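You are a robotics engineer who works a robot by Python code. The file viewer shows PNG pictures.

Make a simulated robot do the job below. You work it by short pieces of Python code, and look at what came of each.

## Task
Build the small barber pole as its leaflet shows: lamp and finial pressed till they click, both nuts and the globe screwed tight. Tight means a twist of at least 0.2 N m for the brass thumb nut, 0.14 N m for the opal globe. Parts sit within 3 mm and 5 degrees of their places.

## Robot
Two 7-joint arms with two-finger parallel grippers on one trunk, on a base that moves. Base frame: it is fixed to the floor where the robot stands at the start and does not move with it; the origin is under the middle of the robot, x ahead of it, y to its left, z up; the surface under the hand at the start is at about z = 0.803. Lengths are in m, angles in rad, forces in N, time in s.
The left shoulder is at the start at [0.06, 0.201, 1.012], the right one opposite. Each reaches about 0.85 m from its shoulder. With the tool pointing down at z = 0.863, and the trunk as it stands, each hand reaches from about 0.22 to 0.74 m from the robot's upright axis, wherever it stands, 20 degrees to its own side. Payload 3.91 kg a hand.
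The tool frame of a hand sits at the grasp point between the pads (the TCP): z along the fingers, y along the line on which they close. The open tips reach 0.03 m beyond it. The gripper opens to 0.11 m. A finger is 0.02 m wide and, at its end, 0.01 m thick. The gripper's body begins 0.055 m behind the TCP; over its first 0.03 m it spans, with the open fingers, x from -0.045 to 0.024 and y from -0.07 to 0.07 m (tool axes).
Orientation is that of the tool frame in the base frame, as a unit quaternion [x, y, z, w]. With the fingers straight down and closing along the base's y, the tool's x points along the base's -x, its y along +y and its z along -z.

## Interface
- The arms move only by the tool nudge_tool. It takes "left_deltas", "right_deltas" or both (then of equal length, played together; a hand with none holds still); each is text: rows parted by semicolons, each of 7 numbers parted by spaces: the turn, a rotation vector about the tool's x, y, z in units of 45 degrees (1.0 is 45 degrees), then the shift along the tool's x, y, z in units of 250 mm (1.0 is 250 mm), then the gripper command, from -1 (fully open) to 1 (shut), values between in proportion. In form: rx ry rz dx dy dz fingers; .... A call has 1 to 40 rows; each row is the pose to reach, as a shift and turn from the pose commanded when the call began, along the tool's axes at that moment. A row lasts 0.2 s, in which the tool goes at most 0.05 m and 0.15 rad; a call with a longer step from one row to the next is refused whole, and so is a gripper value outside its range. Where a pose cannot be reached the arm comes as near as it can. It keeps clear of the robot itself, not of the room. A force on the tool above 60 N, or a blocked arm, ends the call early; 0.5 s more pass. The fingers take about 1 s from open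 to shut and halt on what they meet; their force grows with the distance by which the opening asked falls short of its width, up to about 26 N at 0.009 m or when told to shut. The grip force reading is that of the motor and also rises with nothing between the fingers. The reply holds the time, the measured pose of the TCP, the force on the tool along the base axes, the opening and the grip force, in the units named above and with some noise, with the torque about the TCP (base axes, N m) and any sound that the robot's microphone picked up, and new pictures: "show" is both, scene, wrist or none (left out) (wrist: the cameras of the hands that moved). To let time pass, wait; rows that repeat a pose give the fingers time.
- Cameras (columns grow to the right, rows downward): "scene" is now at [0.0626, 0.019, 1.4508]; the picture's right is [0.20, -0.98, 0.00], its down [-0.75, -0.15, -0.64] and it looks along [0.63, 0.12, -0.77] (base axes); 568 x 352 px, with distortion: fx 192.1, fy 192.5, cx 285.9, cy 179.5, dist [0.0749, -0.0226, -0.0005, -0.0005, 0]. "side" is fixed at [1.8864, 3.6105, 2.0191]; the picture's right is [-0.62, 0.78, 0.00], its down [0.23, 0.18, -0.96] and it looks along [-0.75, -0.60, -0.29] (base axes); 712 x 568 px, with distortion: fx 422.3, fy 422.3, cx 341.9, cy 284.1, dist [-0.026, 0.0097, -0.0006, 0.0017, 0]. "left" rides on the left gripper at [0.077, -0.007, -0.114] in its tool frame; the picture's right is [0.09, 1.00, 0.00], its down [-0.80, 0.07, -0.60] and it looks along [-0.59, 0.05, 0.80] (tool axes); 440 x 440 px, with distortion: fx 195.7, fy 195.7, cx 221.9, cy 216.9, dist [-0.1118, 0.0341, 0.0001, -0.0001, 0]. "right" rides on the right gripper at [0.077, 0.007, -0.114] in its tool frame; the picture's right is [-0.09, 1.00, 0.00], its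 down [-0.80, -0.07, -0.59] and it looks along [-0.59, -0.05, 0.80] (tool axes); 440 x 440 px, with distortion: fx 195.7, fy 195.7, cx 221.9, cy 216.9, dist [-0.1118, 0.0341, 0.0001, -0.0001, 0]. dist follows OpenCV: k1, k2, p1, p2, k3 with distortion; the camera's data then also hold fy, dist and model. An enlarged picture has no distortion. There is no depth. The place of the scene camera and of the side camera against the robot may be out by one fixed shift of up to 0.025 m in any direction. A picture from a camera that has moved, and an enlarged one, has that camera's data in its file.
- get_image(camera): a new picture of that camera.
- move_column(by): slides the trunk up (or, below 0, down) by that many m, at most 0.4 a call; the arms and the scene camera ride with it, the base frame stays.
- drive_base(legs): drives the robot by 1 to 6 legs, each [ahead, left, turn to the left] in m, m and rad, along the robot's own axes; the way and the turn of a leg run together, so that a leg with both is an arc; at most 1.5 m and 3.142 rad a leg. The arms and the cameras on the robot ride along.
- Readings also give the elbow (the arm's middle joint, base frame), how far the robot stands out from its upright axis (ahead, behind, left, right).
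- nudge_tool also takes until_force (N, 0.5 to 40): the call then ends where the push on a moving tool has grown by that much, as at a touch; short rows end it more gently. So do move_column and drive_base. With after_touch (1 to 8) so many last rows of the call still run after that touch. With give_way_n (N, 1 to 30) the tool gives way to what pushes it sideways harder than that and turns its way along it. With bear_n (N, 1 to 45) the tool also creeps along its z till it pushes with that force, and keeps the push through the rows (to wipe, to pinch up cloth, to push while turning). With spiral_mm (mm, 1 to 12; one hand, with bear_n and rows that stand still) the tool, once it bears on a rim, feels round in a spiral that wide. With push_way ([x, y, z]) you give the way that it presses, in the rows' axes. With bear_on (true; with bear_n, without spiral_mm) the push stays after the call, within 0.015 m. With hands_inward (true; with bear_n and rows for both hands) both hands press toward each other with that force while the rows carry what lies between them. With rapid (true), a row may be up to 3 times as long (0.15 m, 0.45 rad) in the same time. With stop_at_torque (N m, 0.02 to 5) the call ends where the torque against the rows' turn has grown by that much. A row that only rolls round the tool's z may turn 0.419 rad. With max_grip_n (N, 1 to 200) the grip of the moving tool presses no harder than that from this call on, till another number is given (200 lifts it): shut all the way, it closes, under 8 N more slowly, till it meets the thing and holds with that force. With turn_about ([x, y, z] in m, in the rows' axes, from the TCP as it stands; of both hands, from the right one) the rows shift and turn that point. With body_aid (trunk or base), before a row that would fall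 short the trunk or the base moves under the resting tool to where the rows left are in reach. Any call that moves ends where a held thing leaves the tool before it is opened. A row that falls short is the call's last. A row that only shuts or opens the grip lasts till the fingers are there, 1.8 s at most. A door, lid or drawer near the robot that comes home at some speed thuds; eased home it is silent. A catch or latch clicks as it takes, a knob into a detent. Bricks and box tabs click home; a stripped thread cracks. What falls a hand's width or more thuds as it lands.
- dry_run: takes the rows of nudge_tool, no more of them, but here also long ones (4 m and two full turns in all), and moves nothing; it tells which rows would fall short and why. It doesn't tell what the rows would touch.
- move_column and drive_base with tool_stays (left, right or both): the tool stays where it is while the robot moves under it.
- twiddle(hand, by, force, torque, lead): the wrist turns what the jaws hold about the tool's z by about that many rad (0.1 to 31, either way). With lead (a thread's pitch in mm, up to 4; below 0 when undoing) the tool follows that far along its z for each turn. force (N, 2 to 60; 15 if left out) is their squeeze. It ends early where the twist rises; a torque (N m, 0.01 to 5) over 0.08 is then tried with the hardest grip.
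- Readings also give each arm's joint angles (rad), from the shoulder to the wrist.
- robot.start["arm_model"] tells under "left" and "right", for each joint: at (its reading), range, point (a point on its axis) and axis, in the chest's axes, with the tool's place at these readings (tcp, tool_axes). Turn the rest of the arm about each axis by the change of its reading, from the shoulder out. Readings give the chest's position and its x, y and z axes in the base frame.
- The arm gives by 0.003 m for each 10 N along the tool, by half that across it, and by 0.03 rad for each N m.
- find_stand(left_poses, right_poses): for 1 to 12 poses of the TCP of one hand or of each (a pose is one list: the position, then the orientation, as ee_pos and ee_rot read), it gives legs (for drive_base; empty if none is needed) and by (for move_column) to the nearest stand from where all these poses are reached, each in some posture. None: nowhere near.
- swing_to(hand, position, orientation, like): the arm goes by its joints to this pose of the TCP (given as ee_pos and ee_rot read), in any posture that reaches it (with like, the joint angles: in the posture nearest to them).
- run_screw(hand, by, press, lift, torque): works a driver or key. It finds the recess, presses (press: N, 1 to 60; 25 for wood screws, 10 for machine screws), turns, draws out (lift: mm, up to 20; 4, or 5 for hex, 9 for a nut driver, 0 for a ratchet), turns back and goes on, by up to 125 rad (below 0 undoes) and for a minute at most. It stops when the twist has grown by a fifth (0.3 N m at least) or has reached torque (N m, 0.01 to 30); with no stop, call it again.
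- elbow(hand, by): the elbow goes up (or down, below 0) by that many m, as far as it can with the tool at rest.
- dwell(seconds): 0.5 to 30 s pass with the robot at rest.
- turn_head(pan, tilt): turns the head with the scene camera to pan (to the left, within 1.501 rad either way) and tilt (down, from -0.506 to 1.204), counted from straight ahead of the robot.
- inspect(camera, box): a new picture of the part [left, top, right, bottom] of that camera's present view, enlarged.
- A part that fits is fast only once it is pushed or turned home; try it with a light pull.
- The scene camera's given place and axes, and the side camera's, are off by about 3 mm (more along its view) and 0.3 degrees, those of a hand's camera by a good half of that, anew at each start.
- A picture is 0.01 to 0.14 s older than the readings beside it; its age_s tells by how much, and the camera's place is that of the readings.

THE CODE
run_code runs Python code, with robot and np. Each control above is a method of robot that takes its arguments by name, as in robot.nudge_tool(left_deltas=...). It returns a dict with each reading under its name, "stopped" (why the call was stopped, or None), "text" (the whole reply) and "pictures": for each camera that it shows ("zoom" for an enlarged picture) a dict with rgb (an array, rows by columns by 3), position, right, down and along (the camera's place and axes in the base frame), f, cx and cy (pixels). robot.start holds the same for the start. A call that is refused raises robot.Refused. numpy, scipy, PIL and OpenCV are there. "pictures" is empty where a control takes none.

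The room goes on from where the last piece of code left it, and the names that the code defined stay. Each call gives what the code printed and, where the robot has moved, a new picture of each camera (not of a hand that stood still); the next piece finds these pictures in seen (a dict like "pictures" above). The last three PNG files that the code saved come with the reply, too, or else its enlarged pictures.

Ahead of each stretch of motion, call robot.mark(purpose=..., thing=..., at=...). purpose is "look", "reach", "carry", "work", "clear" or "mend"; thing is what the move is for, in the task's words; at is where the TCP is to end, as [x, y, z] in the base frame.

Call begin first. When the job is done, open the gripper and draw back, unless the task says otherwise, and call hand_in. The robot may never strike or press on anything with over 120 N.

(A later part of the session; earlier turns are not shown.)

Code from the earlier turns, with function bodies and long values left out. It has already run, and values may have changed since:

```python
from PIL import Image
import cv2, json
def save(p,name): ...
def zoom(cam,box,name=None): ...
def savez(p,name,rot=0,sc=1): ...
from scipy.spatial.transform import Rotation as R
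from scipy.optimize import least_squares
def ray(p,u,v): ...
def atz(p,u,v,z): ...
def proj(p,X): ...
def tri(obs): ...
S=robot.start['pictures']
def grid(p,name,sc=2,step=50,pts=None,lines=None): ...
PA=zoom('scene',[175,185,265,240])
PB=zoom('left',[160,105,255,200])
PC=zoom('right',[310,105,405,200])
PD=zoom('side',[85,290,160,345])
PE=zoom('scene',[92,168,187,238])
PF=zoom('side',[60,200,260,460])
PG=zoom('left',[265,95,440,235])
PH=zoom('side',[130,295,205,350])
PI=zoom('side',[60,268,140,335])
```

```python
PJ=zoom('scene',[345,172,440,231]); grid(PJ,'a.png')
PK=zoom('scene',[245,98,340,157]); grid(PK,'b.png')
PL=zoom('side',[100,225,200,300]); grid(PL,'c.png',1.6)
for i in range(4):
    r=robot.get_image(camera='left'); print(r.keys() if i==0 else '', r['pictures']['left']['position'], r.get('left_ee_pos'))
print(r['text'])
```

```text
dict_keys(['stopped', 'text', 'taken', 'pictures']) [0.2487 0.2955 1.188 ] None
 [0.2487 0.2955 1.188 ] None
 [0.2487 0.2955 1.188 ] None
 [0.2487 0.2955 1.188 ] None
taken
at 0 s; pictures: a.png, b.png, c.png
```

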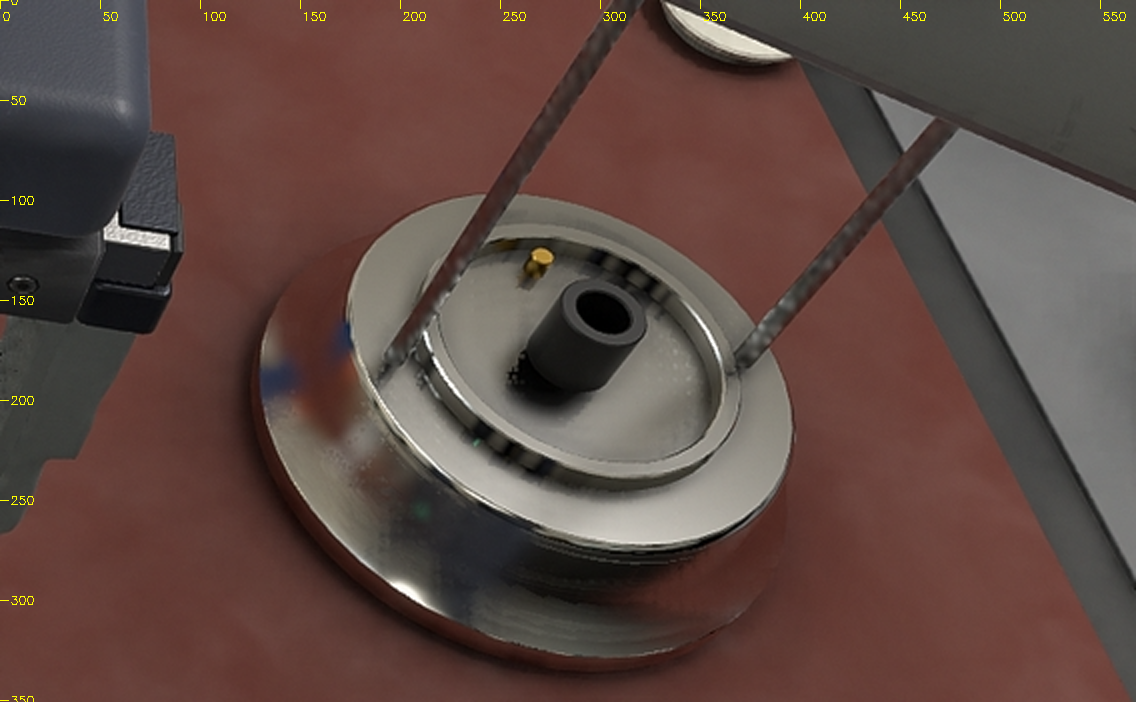

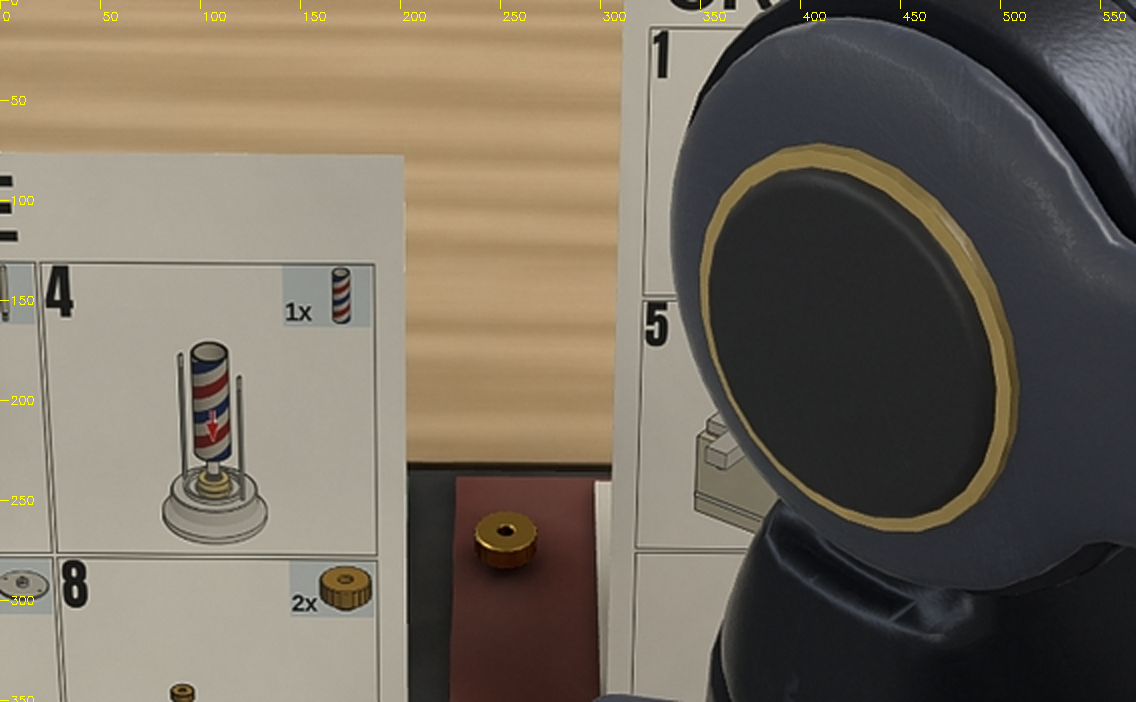

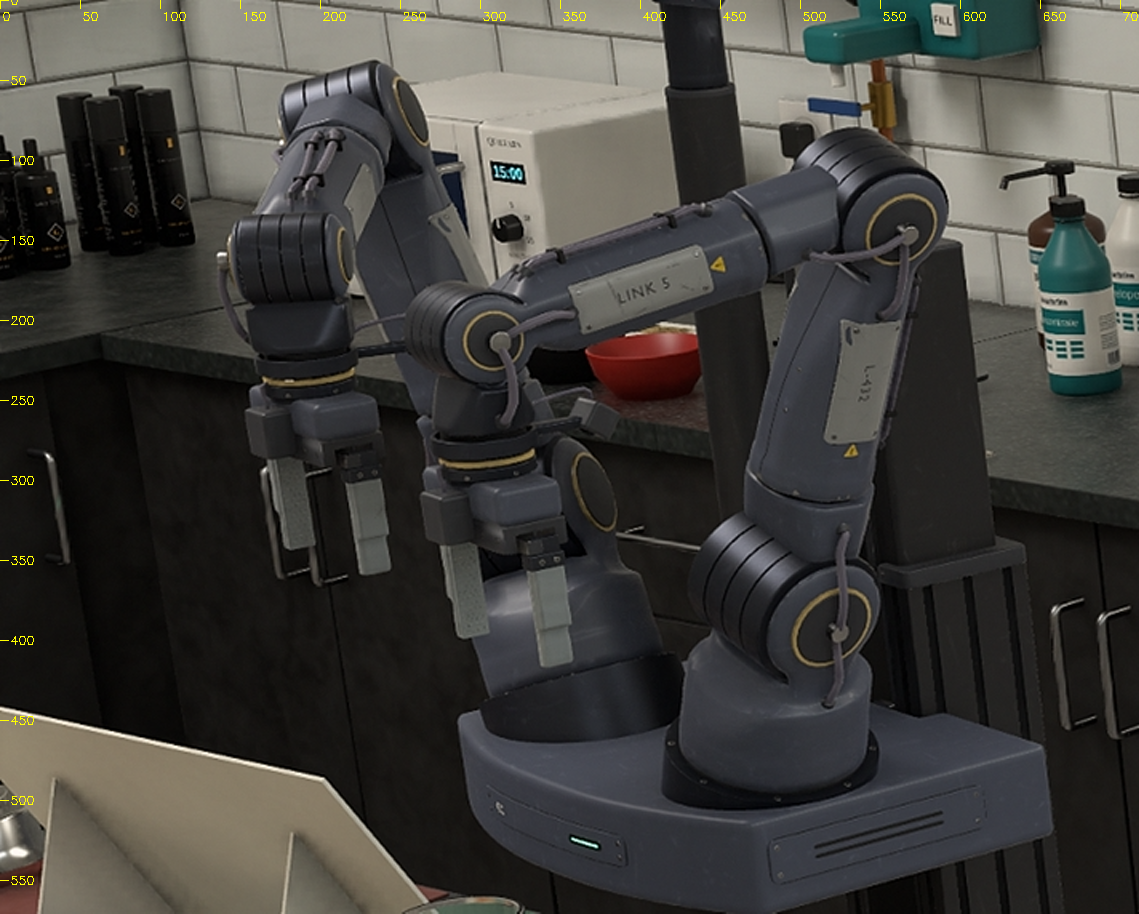

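```python
def adj(p,dp,dr):
    q=dict(p);Rm=R.from_rotvec(dr).as_matrix()
    q['position']=np.array(p['position'])+dp
    for k in('right','down','along'): q[k]=Rm@np.array(p[k])
    return q
camof={}
for P_,c in [(PA,0),(PE,0),(PJ,0),(PK,0),(PD,1),(PH,1),(PI,1),(PL,1),(PF,1),(PB,2),(PG,2),(PC,3)]: camof[id(P_)]=c
OBS=dict(
 far=[(PA,365.7,109.7),(PB,248,348),(PC,213.5,322)],near=[(PA,362.8,270.5),(PB,172.9,116.8),(PC,206.3,127.8)],boss=[(PA,359.7,173.7),(PB,211.5,252),(PC,226.7,240.5)],
 ring=[(PA,96,116),(PE,524,177.5),(PG,58.3,239),(PD,617,223),(PH,191,175)],
 cap=[(PE,388,269.5),(PG,158.7,132),(PH,318,142.5)],
 nut1=[(PE,228.5,213),(PG,315.7,179.5)],
 gpin=[(PE,116,55),(PH,364,190)],globe=[(PE,150,87.5),(PH,370,235)],
 fin=[(PE,368,72),(PH,220,234),(PG,207,314)],
 leafFL=[(PE,442,106.5),(PG,143,295.5),(PH,193,239)],
 post=[(PJ,302,156),(PI,310,196)],nut2=[(PK,253,265.5),(PI,184,426)],leafTR=[(PK,202,77.5),(PI,300,130)],
 redcorner=[(PK,228,239),(PI,143,466)])
Lp=np.array(robot.start['left_ee_pos']);Rp=np.array(robot.start['right_ee_pos'])
KN=[(PL,347,415.5,Lp+[0,.065,-.03]),(PL,295,397.5,Lp+[0,-.055,-.03]),(PL,234,359,Rp+[0,.065,-.03]),(PL,185,342,Rp+[0,-.055,-.03])]
names=list(OBS);X0=np.concatenate([np.zeros(24)]+[tri(OBS[n])[0] for n in names])
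def res(x):
    C=x[:24].reshape(4,6);P=x[24:].reshape(-1,3);r=[]
    for n,X in zip(names,P):
        for p,u,v in OBS[n]:
            c=C[camof[id(p)]];r+=list((proj(adj(p,c[:3],c[3:]),X)[0]-[u,v])/(0.7 if n not in('fin','globe') else 2))
    for p,u,v,X in KN:
        c=C[camof[id(p)]];r+=list((proj(adj(p,c[:3],c[3:]),X)[0]-[u,v])/1.5)
    r+=list(C[0,:3]/.015)+list(C[1,:3]/.015)+list((C[0,:3]-C[1,:3])/.02)+list(C[:2,3:].ravel()/.004)+list(C[2:,:3].ravel()/.0015)+list(C[2:,3:].ravel()/.002)
    return np.array(r)
sol=least_squares(res,X0);CC=sol.x[:24].reshape(4,6);print(CC,sol.cost)
PT=dict(zip(names,sol.x[24:].reshape(-1,3)))
for n in names: print(n,PT[n])
A=lambda p,c:adj(p,CC[c,:3],CC[c,3:])
zm=0.805
for n,p,u,v in [('drum',PD,123,354),('lampfoot',PD,458,443),('bulb',PD,244,378),('glass',PD,554,375),('tblBL',PD,470,515),('tblFL',PH,647,213),('leafBL',PD,415,368),('blk1',PI,259,441),('blk2',PI,299,455),('leaf2BL',PI,110,450),('globefoot',PH,375,282),('finfoot',PH,222,264)]:
    print(n,atz(A(p,1),u,v,zm))
for n,u,v in [('tFL',58,251),('tFR',567,257),('tmid',284,252)]: print(n,atz(A(S['scene'],0),u,v,.803))
```

```text
[[ 0.0046  0.0021 -0.0151  0.0001 -0.0003  0.0008]
 [ 0.0009  0.0012 -0.0103 -0.0009 -0.0012  0.0014]
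 [-0.0004  0.0003 -0.0001  0.0005 -0.     -0.0014]
 [-0.0009  0.0003 -0.      0.0002  0.0006  0.0006]] 7.047111348735622
far [0.424  0.2937 0.8184]
near [0.3267 0.2579 0.8182]
boss [0.3754 0.2758 0.8316]
ring [0.3861 0.4448 0.8233]
cap [0.2942 0.4883 0.8368]
nut1 [0.32   0.6434 0.8167]
gpin [0.3933 0.7474 0.8841]
globe [0.3933 0.7482 0.8457]
fin [0.4477 0.6096 0.8295]
leafFL [0.4422 0.5518 0.8091]
post [ 0.5134 -0.2702  0.8784]
nut2 [0.8028 0.1606 0.8194]
leafTR [0.6661 0.1661 1.0684]
redcorner [0.8508 0.1921 0.8042]
drum [0.7605 0.3739 0.805 ]
lampfoot [0.6784 0.7587 0.805 ]
bulb [0.7225 0.5009 0.805 ]
glass [0.5674 0.6868 0.805 ]
tblBL [0.7352 0.8935 0.805 ]
tblFL [0.1688 0.7844 0.805 ]
leafBL [0.6289 0.5864 0.805 ]
blk1 [0.7622 0.2117 0.805 ]
blk2 [0.754  0.2762 0.805 ]
leaf2BL [0.8549 0.1296 0.805 ]
globefoot [0.3941 0.7472 0.805 ]
finfoot [0.451 0.613 0.805]
tFL [0.1595 0.7653 0.803 ]
tFR [ 0.4496 -0.7862  0.803 ]
tmid [0.284  0.0704 0.803 ]
at 0 s; pictures: none, as the robot has not moved
```

```python
TH=0.186; U=np.array([np.cos(TH),np.sin(TH),0]);V=np.array([-np.sin(TH),np.cos(TH),0]);Z=np.array([0,0,1.])
uv=lambda X:np.array([X@U,X@V,X[2]]); W=lambda u,v,z:u*U+v*V+z*Z
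def above(p,u,v,xy):
    o,d=ray(p,u,v);t=(np.array(xy[:2])-o[:2])@d[:2]/(d[:2]@d[:2]);return o+t*d
zm=.806
for n,p,f,t,l,r_ in [('drum',PD,(123,354),(87,155),(48,160),(126,150)),('lamp',PD,(458,445),(429,258),(417,262),(442,258)),('glass',PD,(554,375),(522,154),(468,162),(577,146))]:
    q=A(p,1);F=atz(q,*f,zm);T=above(q,*t,F);print(n,uv(F),uv(T),np.linalg.norm((above(q,*l,F)-above(q,*r_,F))[:2]))
F=atz(A(PD,1),458,445,zm);print('lamp tube bottom',above(A(PD,1),453,411,F),'holder top',above(A(PD,1),455,420,F))
for n,a,b,t in[('rodL',(197,180),(344,228),(310,29)),('rodR',(369,180),(283,222),(247,17))]:
    X,e=tri([(A(PJ,0),*a),(A(PI,1),*b)]);print(n,uv(X),e,uv(above(A(PI,1),*t,X)), uv(atz(A(PJ,0),*a,.855)))
for n in names: print(n,uv(PT[n]))
PM=zoom('side',[20,265,100,330]); grid(PM,'a.png',1.6)
PN=zoom('scene',[275,80,420,170]); grid(PN,'b.png')
PO=zoom('scene',[265,130,380,230]); grid(PO,'c.png')
```

```text
drum [0.818  0.2293 0.806 ] [0.8174 0.2296 0.9747] 0.053177807625817246
lamp [0.8109 0.6256 0.806 ] [0.8104 0.626  0.9571] 0.016786711475846688
glass [0.6862 0.5722 0.806 ] [0.6854 0.5728 0.9908] 0.0768717239133612
lamp tube bottom [0.681  0.7649 0.8338] holder top [0.6806 0.7651 0.8263]
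rodL [ 0.4554 -0.3097  0.8514] [0.0002 0.0002] [ 0.454  -0.3089  1.0636] [ 0.4528 -0.3075  0.855 ]
rodR [ 0.458  -0.4146  0.8445] [0.003 0.003] [ 0.4546 -0.4126  1.0633] [ 0.4539 -0.41    0.855 ]
far [0.4711 0.2102 0.8184]
near [0.3688 0.193  0.8182]
boss [0.4199 0.2016 0.8316]
ring [0.4617 0.3657 0.8233]
cap [0.3794 0.4255 0.8368]
nut1 [0.4335 0.5731 0.8167]
gpin [0.5247 0.6618 0.8841]
globe [0.5249 0.6625 0.8457]
fin [0.5527 0.5163 0.8295]
leafFL [0.5366 0.4605 0.8091]
post [ 0.4546 -0.3605  0.8784]
nut2 [0.8186 0.0094 0.8194]
leafTR [0.6854 0.0401 1.0684]
redcorner [0.8717 0.0315 0.8042]
at 0 s; pictures: a.png, b.png, c.png
```

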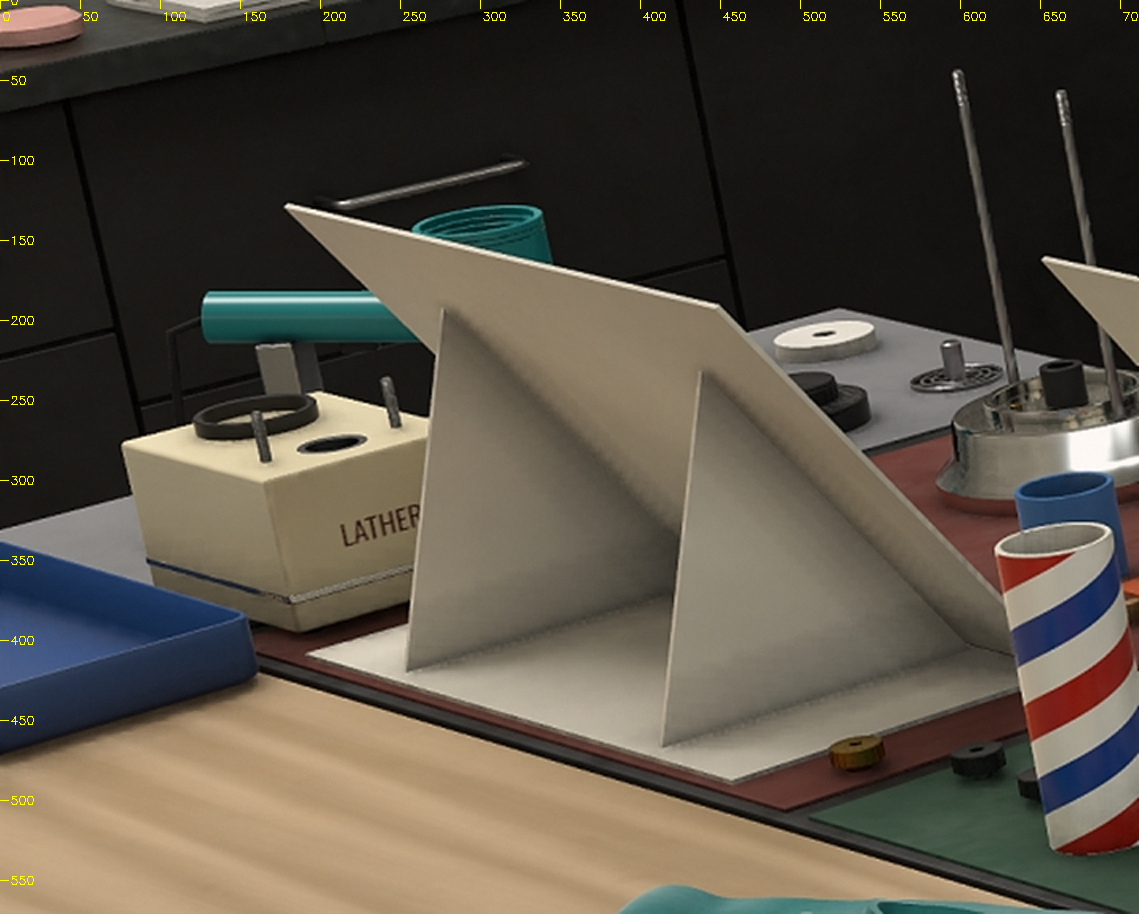

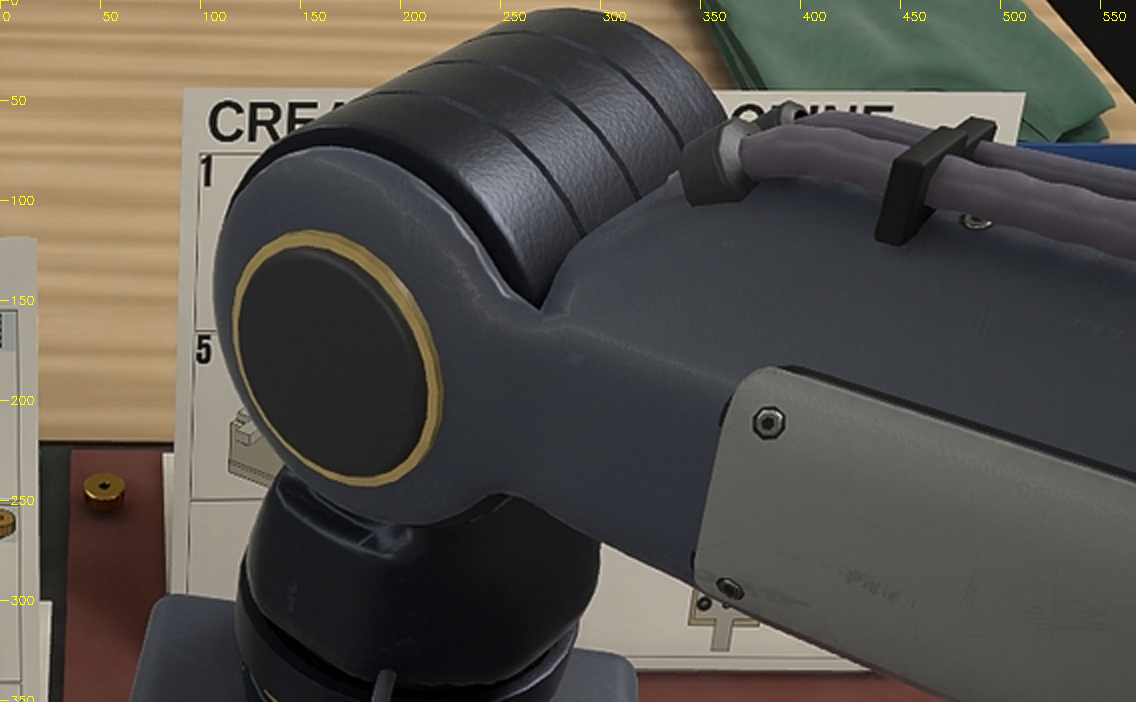

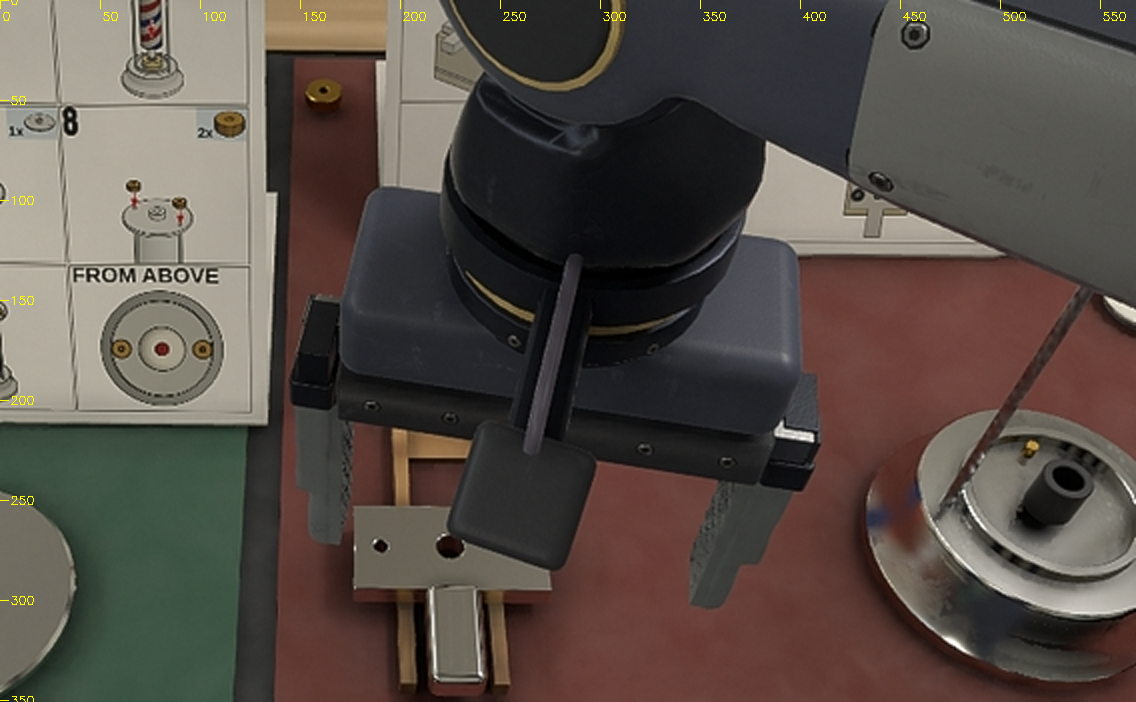

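```python
print('leaf2TL',uv(tri([(A(PN,0),92,44),(A(PM,1),448,191)])[0]),'TR',uv(tri([(A(PN,0),512,46),(A(PM,1),179,128)])[0]))
print('leaf2 front',uv(atz(A(PO,0),450,128,zm)),'leaf2 BL',uv(atz(A(PO,0),188,31,zm)))
q=A(PL,1)
for n,a,b in [('flange',(273,277),(337,272)),('wrist',(254,207),(328,207))]:
    P1=above(q,*a,Lp);P2=above(q,*b,Lp);print(n,np.linalg.norm((P1-P2)[:2]),(P1+P2)[2]/2-Lp[2])
def aty(p,u,v,y):
    o,d=ray(p,u,v); return o+d*(y-o[1])/d[1]
for y in(.2,.24): print('chest',aty(q,470,570,y),aty(q,470,515,y),aty(q,656,520,y))
print('chest front',aty(q,365,527,0),aty(q,365,552,0))
print('column', aty(A(PH,1),465,435,-.07),aty(A(PH,1),548,460,.07),'base front',aty(A(PH,1),135,555,0))
print('blue cup', uv(tri([(A(PI,1),311,270),(A(S['left'],2),62,240)])[0]))
AM=robot.start['arm_model']
def fk(h,q):
    m=AM[h];T=np.eye(4);pts=[]
    for i in range(7):
        a=np.array(m['axis'][i]);a=a/np.linalg.norm(a);p=np.array(m['point'][i])
        pts.append(T[:3,:3]@p+T[:3,3])
        Ri=R.from_rotvec(a*(q[i]-m['at'][i])).as_matrix();Ti=np.eye(4);Ti[:3,:3]=Ri;Ti[:3,3]=p-Ri@p;T=T@Ti
    return T[:3,:3]@np.array(m['tcp'])+T[:3,3],T[:3,:3]@np.array(m['tool_axes']).T,np.array(pts)
print(robot.dry_run(left_deltas="0 0 0 -0.1 0 0 -1; 0 0.5 0 -0.3 0.5 0.8 -1"))
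print(robot.dry_run(left_deltas="0 0 0 -0.1 0 0 -1; 0 0 0 -1.8 0.3 0.3 -1"))
savez(zoom('side',[116,250,156,282]),'a.png',0,1.5)
savez(zoom('side',[110,280,200,410]),'b.png',0,1.5)
```

```text
leaf2TL [ 0.8247 -0.0289  1.0684] TR [ 0.8248 -0.4478  1.0685]
leaf2 front [ 0.6752 -0.3596  0.806 ] leaf2 BL [ 0.867  -0.0283  0.806 ]
flange 0.06664103267743841 0.12639568753353125
wrist 0.07558303891543106 0.20585690296952275
chest [0.1182 0.2    0.7616] [0.1088 0.2    0.8324] [-0.1455  0.2     0.7586]
chest [0.1389 0.24   0.7763] [0.1297 0.24   0.8462] [-0.1216  0.24    0.7733]
chest front [0.1468 0.     0.7845] [0.1514 0.     0.7515]
column [-0.1089 -0.07    0.2613] [-0.1206  0.07    0.2681] base front [0.2831 0.     0.2924]
blue cup [ 0.5711 -0.1782  0.8605]
{'stopped': None, 'text': 'every row is in reach', 'every row is in reach': '', 'pictures': {}}
{'stopped': None, 'text': 'left hand would fall short: row 2 (row 2: joint 4 at its end (1 is at the shoulder); short by 0.124 m and 0.0 rad; no clear posture reaches the last pose from here; it does with the base 0.2 m ahead and 0.0 to the left; with body_aid the robot looks for a place from which the rows are in reach)', 'left hand would fall short': 'row 2 (row 2: joint 4 at its end (1 is at the shoulder); short by 0.124 m and 0.0 rad; no clear posture reaches the last pose from here; it does with the base 0.2 m ahead and 0.0 to the left; with body_aid the robot looks for a place from which the rows are in reach)', 'pictures': {}}
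at 0 s; pictures: scene, side, a.png, b.png
```

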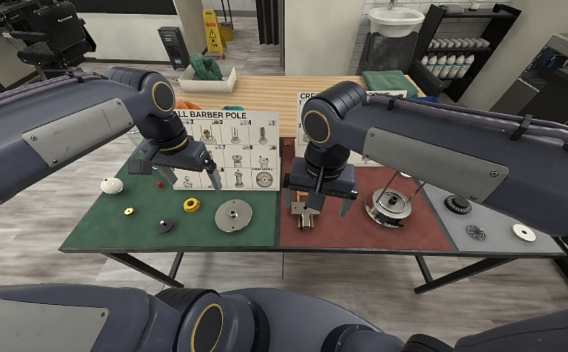

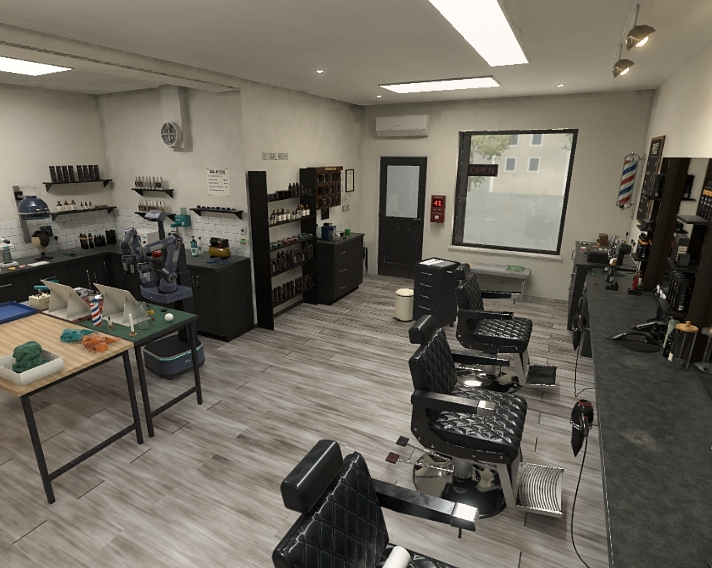

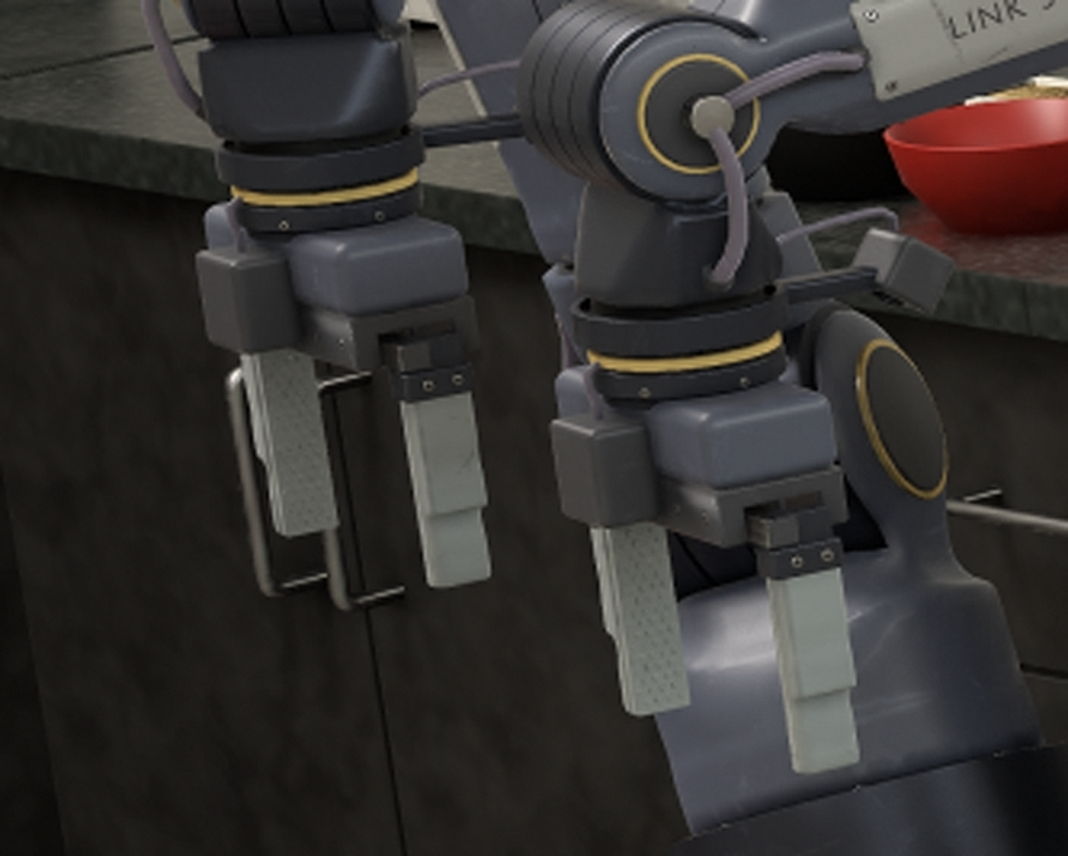

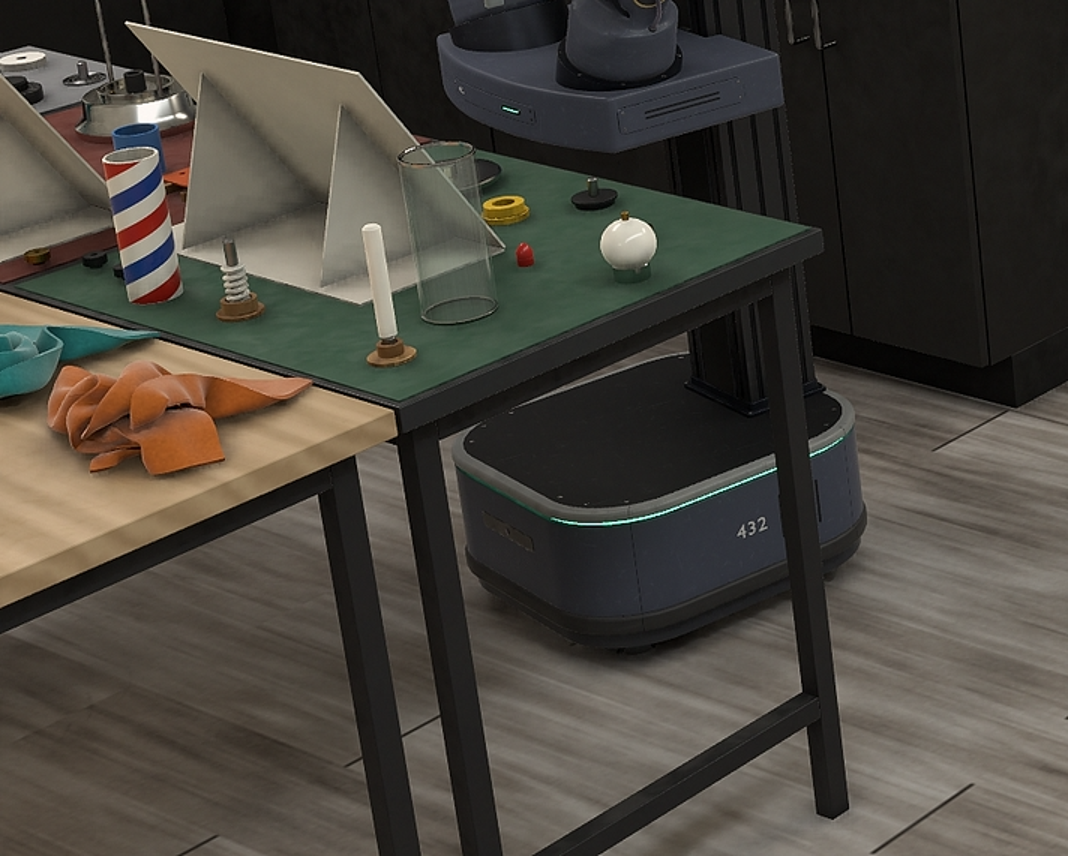

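```python
from scipy.spatial.transform import Slerp
ST=dict(robot.start); LOG=[]
def upd(r,show=True,h='left'):
    ST.update({k:v for k,v in r.items() if k!='pictures'})
    pl=robot.get_image(camera='left')['pictures']['left']
    LOG.append((np.array(ST['left_ee_pos']),np.array(ST['left_ee_rot']),pl['position'],np.array([pl['right'],pl['down'],pl['along']]).T))
    if show:
        extra={k:v for k,v in r.items() if k not in robot.start and k!='pictures'}
        print('t',r.get('t'),'stop',r['stopped'],'uvz',uv(np.array(ST[h+'_ee_pos'])),'F',ST[h+'_force'],'T',ST[h+'_ft_torque'],'w',ST[h+'_gripper_width'],'gf',ST[h+'_finger_force'],'chest z',ST['chest position'][2],extra)
    return r
def drive_to(u,v,head=0.0):
    P=W(u,v,0);c=np.array(ST['chest position']);ax=np.array(ST['chest axes'])[0];th=np.arctan2(ax[1],ax[0])
    d=P[:2]-c[:2];a=d@[np.cos(th),np.sin(th)];l=d@[-np.sin(th),np.cos(th)]
    t=head-th
    r=robot.drive_base(legs=[[float(a),float(l),float(t) if abs(t)>.03 else 0.0]]);upd(r)
    print('base',ST['robot x, y, heading'],'chest uv',uv(np.array(ST['chest position'])),ST['chest axes'][0]);return r
R0=np.diag([-1.,1,-1])
def Rdown(psi_deg,tilt=0): return R.from_euler('z',psi_deg,degrees=True).as_matrix()@R.from_euler('y',-tilt,degrees=True).as_matrix()@R0
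def pose(h): return np.array(ST[h+'_ee_pos']),R.from_quat(ST[h+'_ee_rot']).as_matrix()
G={'left':-1.,'right':-1.}
gw=lambda w:float(np.clip(1-2*w/.11,-1,1))
def rows_txt(p0,Rm0,L):
    return '; '.join(' '.join('%.5f'%x for x in list(R.from_matrix(Rm0.T@Rm).as_rotvec()/(np.pi/4))+list(Rm0.T@(p-p0)/.25)+[g]) for p,Rm,g in L)
def blend(P,rad):
    P=[np.array(p,float) for p in P];out=[P[0]]
    for i in range(1,len(P)-1):
        a,b,c=P[i-1],P[i],P[i+1];la,lc=np.linalg.norm(a-b),np.linalg.norm(c-b)
        rr=rad[i-1] if np.ndim(rad) else rad
        A_=b+(a-b)/la*min(rr,la*(.5 if i>1 else .9));C_=b+(c-b)/lc*min(rr,lc*(.5 if i<len(P)-2 else .9))
        for t in np.linspace(0,1,15): out.append((1-t)**2*A_+2*t*(1-t)*b+t*t*C_)
    out.append(P[-1]);return np.array(out)
def ease(n,a=.25):
    t=(np.arange(n)+.5)/n;v=np.minimum(1,np.minimum(t,1-t)/a);return np.cumsum(v)/v.sum()
def plan(h,wps,Rend=None,g=None,rad=.06,rot=(0,1),grip=(0,.7),vmax=.045,n=None,start=None):
    p0,Rm0=start or pose(h);Rend=Rm0 if Rend is None else Rend;g=G[h] if g is None else g
    C=blend([p0]+list(wps),rad);s=np.r_[0,np.cumsum(np.linalg.norm(np.diff(C,axis=0),axis=1))]+np.arange(len(C))*1e-9
    rv=R.from_matrix(Rend@Rm0.T).as_rotvec()
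    for m in ([n] if n else range(2,41)):
        L=[]
        for e in ease(m):
            fr=np.clip((e-rot[0])/(rot[1]-rot[0]),0,1);fg=np.clip((e-grip[0])/(grip[1]-grip[0]),0,1)
            L.append((np.array([np.interp(e*s[-1],s,C[:,k]) for k in range(3)]),R.from_rotvec(rv*fr).as_matrix()@Rm0,G[h]+(g-G[h])*fg))
        Q=[(p0,Rm0,0)]+L
        if all(np.linalg.norm(a[0]-b[0])<=vmax and R.from_matrix(a[1].T@b[1]).magnitude()<=.145 for a,b in zip(Q,Q[1:])): return p0,Rm0,L
    raise Exception('too long')
def run(left=None,right=None,check=True,**kw):
    a={}
    for h,pl in(('left',left),('right',right)):
        if pl: a[h+'_deltas']=rows_txt(*pl)
    if check:
        t=robot.dry_run(**a)['text']
        if 'every row is in reach' not in t: raise Exception(t)
    r=robot.nudge_tool(**a,**kw)
    for h,pl in(('left',left),('right',right)):
        if pl: G[h]=pl[2][-1][2]
    return upd(r,h='left' if left else 'right')
POLE=W(.4545,-.3605,0); PSI=-39.3
STAND_A=(.08,-.14)
robot.mark(purpose='reach',thing='yellow drive ring',at=[.386,.445,.84])
upd(robot.move_column(by=.125))
r=drive_to(*STAND_A); print(r['text'])
```

```text
t 2.1 stop None uvz [0.3778 0.2384 1.1991] F [-0.2, 0.0, 0.3] T [-0.03, 0.05, 0.04] w 0.1098 gf 0.0 chest z 1.1363 {}
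t 3.9 stop None uvz [0.4571 0.0969 1.1986] F [-0.2, -0.3, -1.0] T [0.04, 0.01, -0.01] w 0.1098 gf 0.0 chest z 1.1364 {}
base [0.1055, -0.1231, 0.002] chest uv [ 0.0795 -0.14    1.1364] [1.0, 0.0, -0.0013]
t: 3.9
left_ee_pos: [0.4313, 0.1798, 1.1986]
left_ee_rot: [0.0, 1.0, 0.0, -0.001]
left_force: [-0.2, -0.3, -1.0]
left_ft_torque: [0.04, 0.01, -0.01]
left_gripper_width: 0.1098
left_finger_force: 0.0
left_joint angles: [0.075, -0.127, 0.054, 1.854, -0.347, 1.419, 0.033]
left_elbow: [0.1206, 0.1918, 1.45]
right_ee_pos: [0.4121, -0.1218, 1.2112]
right_ee_rot: [0.0, 1.0, -0.002, -0.001]
right_force: [0.9, 0.2, 0.0]
right_ft_torque: [-0.02, -0.02, 0.0]
right_gripper_width: 0.1099
right_finger_force: 0.1
right_joint angles: [-0.737, 0.288, 0.15, 1.716, -0.264, 1.424, 0.962]
right_elbow: [0.235, -0.3741, 1.4629]
trunk travel left (down, up): [-0.58, 0.01]
robot x, y, heading: [0.1055, -0.1231, 0.002]
stands out: [0.372, 0.287, 0.374, 0.321]
chest position: [0.104, -0.1229, 1.1364]
chest axes: [[1.0, 0.0, -0.0013], [0.0, 1.0, -0.0003], [0.0013, 0.0003, 1.0]]
head pan, tilt: [0.197, 0.874]
at 4 s; pictures: scene, right, left, side
```

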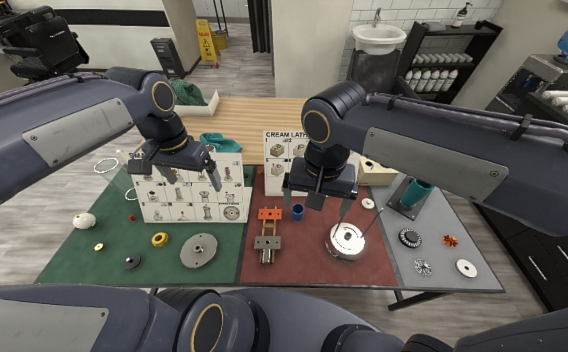

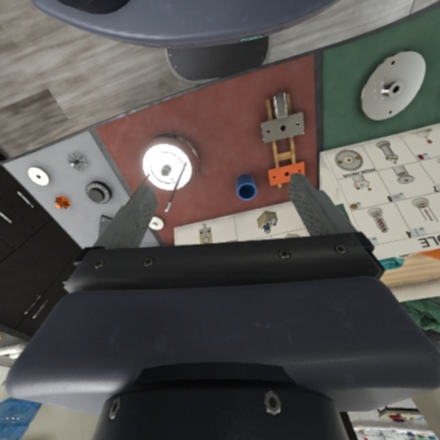

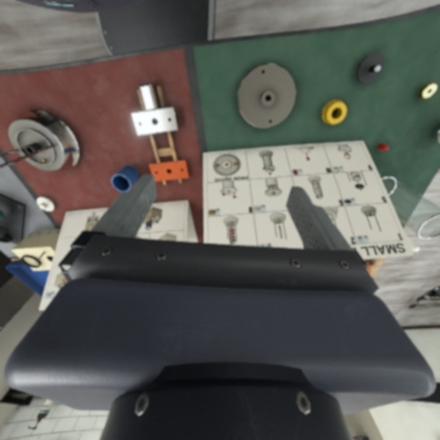

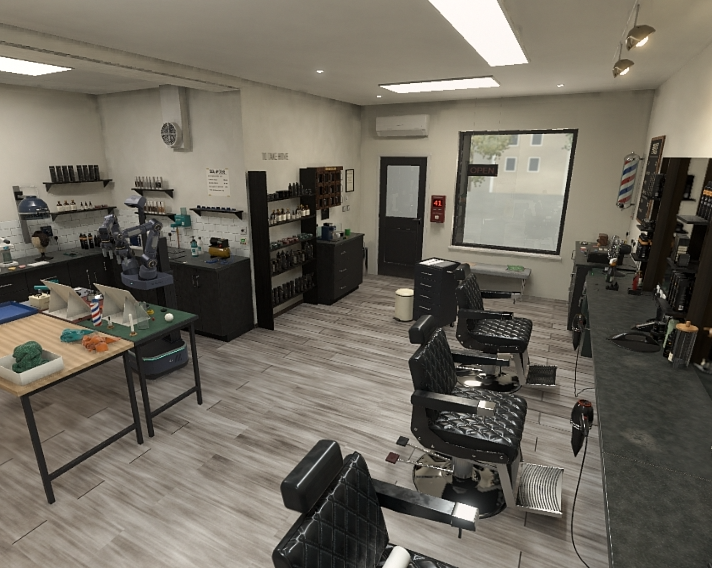

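```python
savez(zoom('left',[305,150,410,255]),'a.png',180,2)
PQ=zoom('right',[125,125,215,215]); grid(PQ,'b.png')
PR=zoom('left',[0,100,90,190]); grid(PR,'c.png')
for l in LOG:
    Rm=R.from_quat(l[1]).as_matrix();print(Rm.T@(l[2]-l[0]),(Rm.T@l[3]).T.ravel())
```

```text
[ 0.0771 -0.0065 -0.1138] [ 0.0872  0.9962  0.001  -0.8021  0.0707 -0.5929 -0.5907  0.0509  0.8053]
[ 0.0784 -0.0071 -0.1141] [ 0.0865  0.9962  0.0006 -0.801   0.0699 -0.5945 -0.5922  0.051   0.8041]
at 4 s; pictures: a.png, b.png, c.png
```

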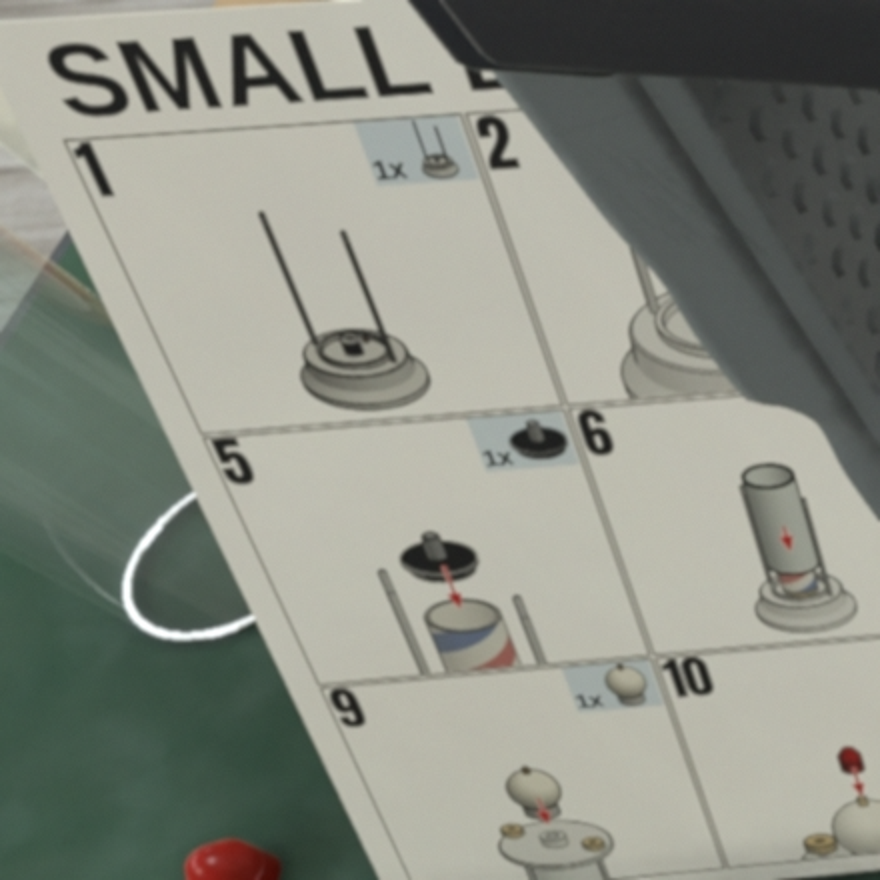

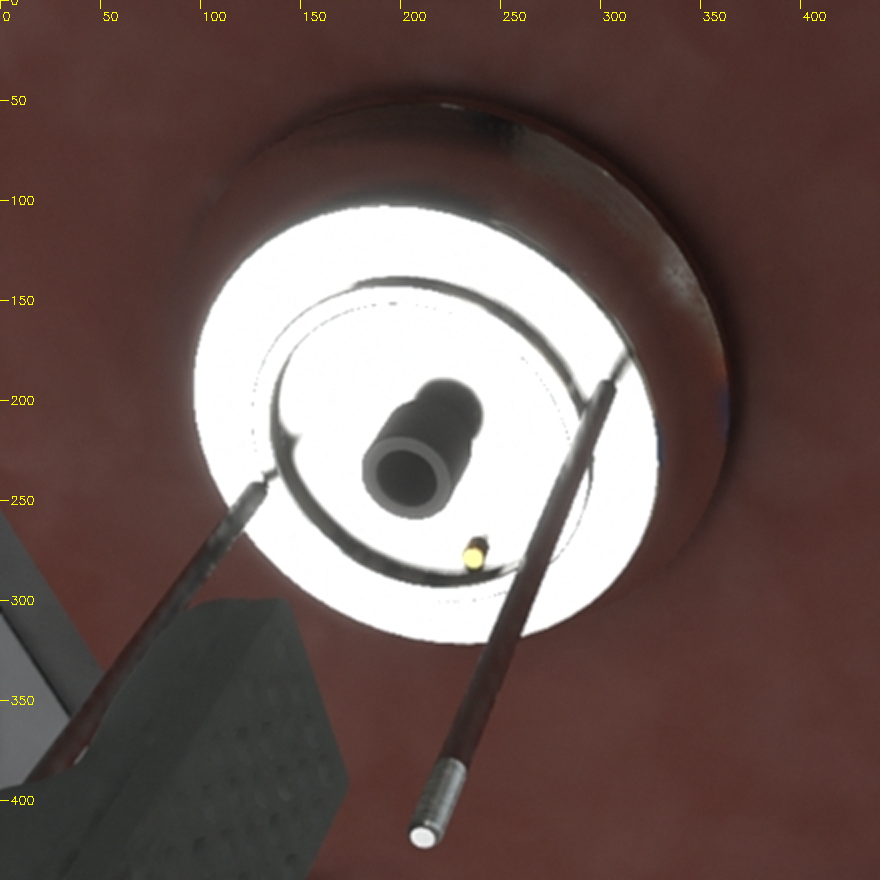

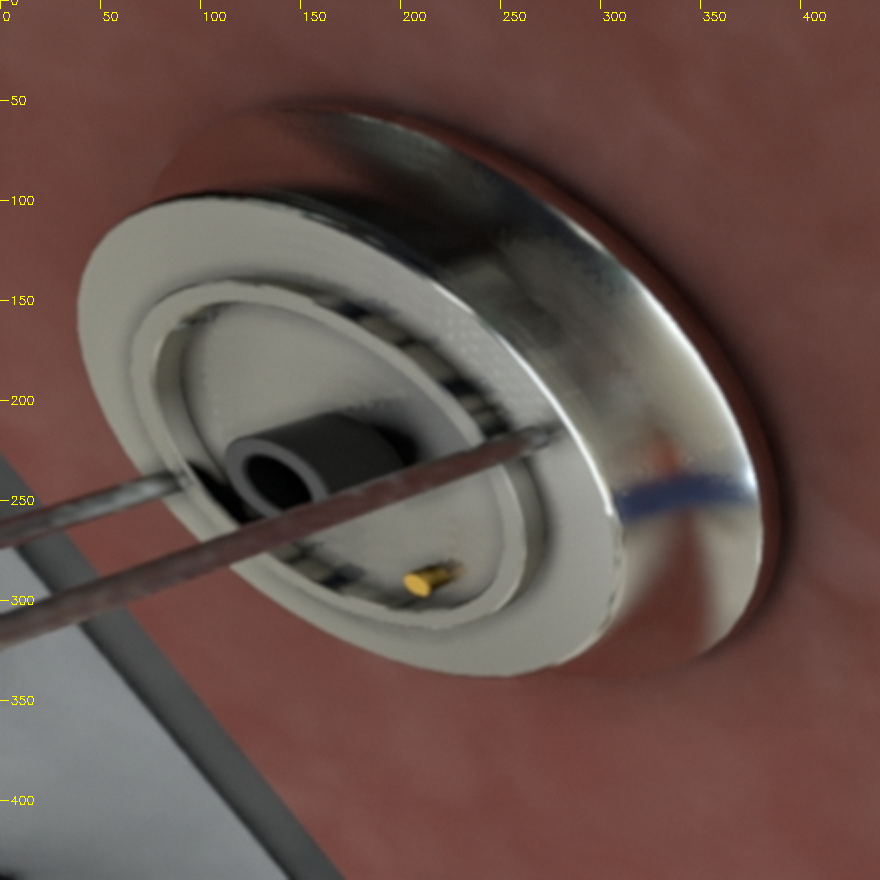

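```python
X,e=tri([(PQ,203,238.7),(PR,137.5,241)]);print('post',uv(X),e)
X,e=tri([(PQ,236.3,278.5),(PR,208.3,291.7)]);print('pin',uv(X),e)
print('rodL top',uv(atz(PQ,211.5,418,1.0635)))
RING=PT['ring'].copy()
pl=plan('left',[[RING[0],RING[1],1.0],[RING[0],RING[1],.895]],Rdown(0),g=gw(.07),rad=.12)
pr=plan('right',[W(.30,-.56,1.205)],Rdown(63,40))
n=max(len(pl[2]),len(pr[2]));print(n)
pl=plan('left',[[RING[0],RING[1],1.0],[RING[0],RING[1],.895]],Rdown(0),g=gw(.07),rad=.12,n=n)
pr=plan('right',[W(.30,-.56,1.205)],Rdown(63,40),n=n)
r=run(left=pl,right=pr);print(r['text'])
```

```text
post [ 0.457  -0.3664  0.8746] [0.0002 0.0002]
pin [ 0.49   -0.3664  0.8566] [0.0001 0.0001]
rodL top [ 0.4571 -0.3136  1.0635]
13
t 7.5 stop None uvz [0.4616 0.3665 0.8951] F [0.5, -0.6, -0.1] T [0.03, -0.02, 0.01] w 0.07 gf 0.1 chest z 1.1376 {"left joints allow a turn about the tool's z of": [2.618, -4.887], "right joints allow a turn about the tool's z of": [4.887, -2.443]}
t: 7.5
left_ee_pos: [0.3859, 0.4456, 0.8951]
left_ee_rot: [0.001, 1.0, 0.0, 0.0]
left_force: [0.5, -0.6, -0.1]
left_ft_torque: [0.03, -0.02, 0.01]
left_gripper_width: 0.07
left_finger_force: 0.1
left_joint angles: [0.766, 0.574, -0.34, 1.696, 0.009, 0.597, -1.037]
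left_elbow: [0.2941, 0.2968, 1.3558]
right_ee_pos: [0.3974, -0.4944, 1.2042]
right_ee_rot: [-0.492, 0.801, 0.179, 0.292]
right_force: [0.0, -0.4, 0.7]
right_ft_torque: [-0.01, 0.01, 0.01]
right_gripper_width: 0.1099
right_finger_force: 0.1
right_joint angles: [-0.808, -0.604, -1.019, 1.801, -0.175, 1.424, -1.339]
right_elbow: [0.0317, -0.5521, 1.3519]
left joints allow a turn about the tool's z of: [2.618, -4.887]
right joints allow a turn about the tool's z of: [4.887, -2.443]
trunk travel left (down, up): [-0.58, 0.01]
robot x, y, heading: [0.1054, -0.1231, 0.002]
stands out: [0.364, 0.287, 0.626, 0.55]
chest position: [0.1044, -0.1237, 1.1376]
chest axes: [[1.0, 0.0001, -0.0007], [-0.0001, 1.0, -0.0001], [0.0007, 0.0001, 1.0]]
head pan, tilt: [0.197, 0.874]
at 8 s; pictures: scene, right, left, side
```

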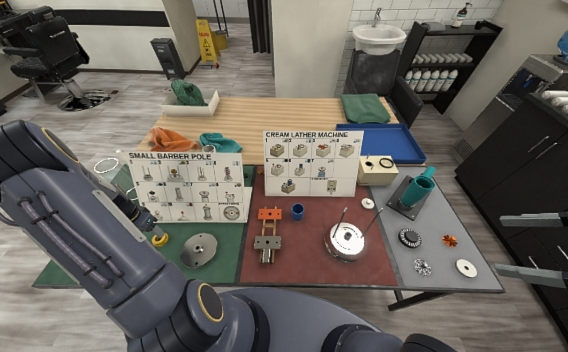

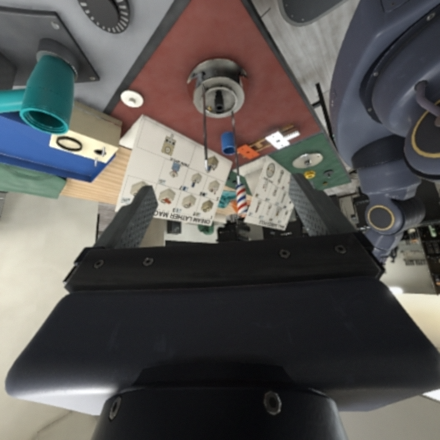

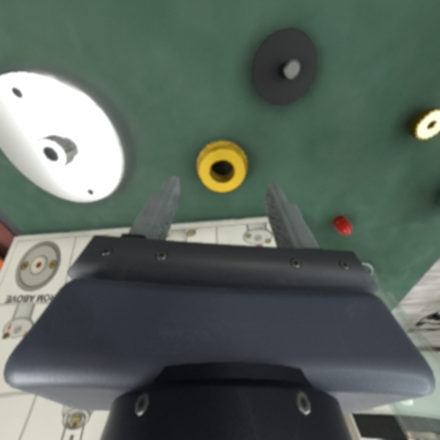

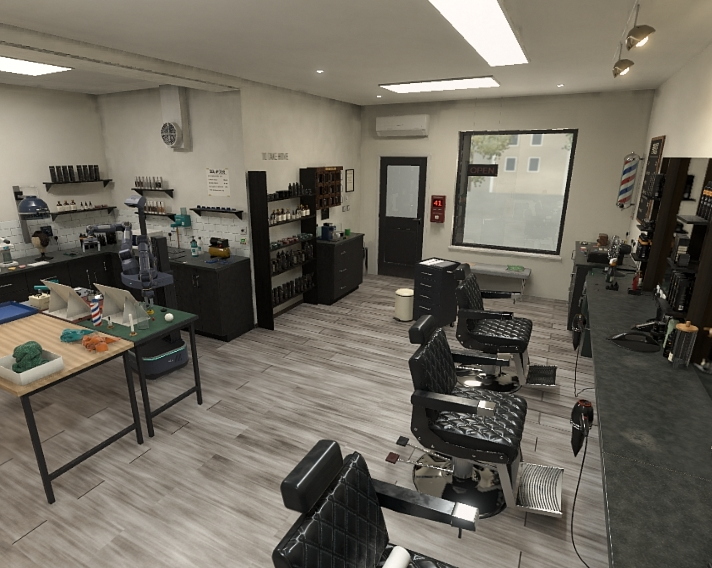

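```python
def circ(c,r,n=36): 
    a=np.linspace(0,2*np.pi,n,endpoint=False);return np.array(c)+np.c_[r*np.cos(a),r*np.sin(a),0*a]
def T2W(pts,h='left'):
    p,Rm=pose(h);return np.atleast_2d(pts)@Rm.T+p
def tips(h='left'):
    w=ST[h+'_gripper_width']/2
    return T2W([[x,y,.03] for x in(-.01,0,.01) for y in(-w,w)],h)
def zoomat(cam,X,half):
    p=robot.get_image(camera=cam)['pictures'][cam];u,v=proj(p,X)[0];H,Wd=p['rgb'].shape[:2]
    hx=half;hy=half*H/Wd
    u=np.clip(u,hx,Wd-hx);v=np.clip(v,hy,H-hy)
    return zoom(cam,[int(round(x)) for x in(u-hx,v-hy,u+hx,v+hy)])
P1=zoom('left',[150,105,300,255]); grid(P1,'a.png',2.4,pts=np.r_[tips(),circ(RING,.0235)])
P2=zoomat('left',RING-[0,0,.005],37); grid(P2,'b.png',pts=circ(RING,.0235))
P3=zoomat('side',RING+[0,0,.03],20); grid(A(P3,1),'c.png',1.5,pts=tips())
for l in LOG:
    Rm=R.from_quat(l[1]).as_matrix();print(Rm.T@(l[2]-l[0]),(Rm.T@l[3]).T.ravel())
```

```text
[ 0.0771 -0.0065 -0.1138] [ 0.0872  0.9962  0.001  -0.8021  0.0707 -0.5929 -0.5907  0.0509  0.8053]
[ 0.0784 -0.0071 -0.1141] [ 0.0865  0.9962  0.0006 -0.801   0.0699 -0.5945 -0.5922  0.051   0.8041]
[ 0.077  -0.008  -0.1153] [ 0.0882  0.9961  0.0025 -0.8015  0.0724 -0.5937 -0.5915  0.0504  0.8047]
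at 8 s; pictures: a.png, b.png, c.png
```

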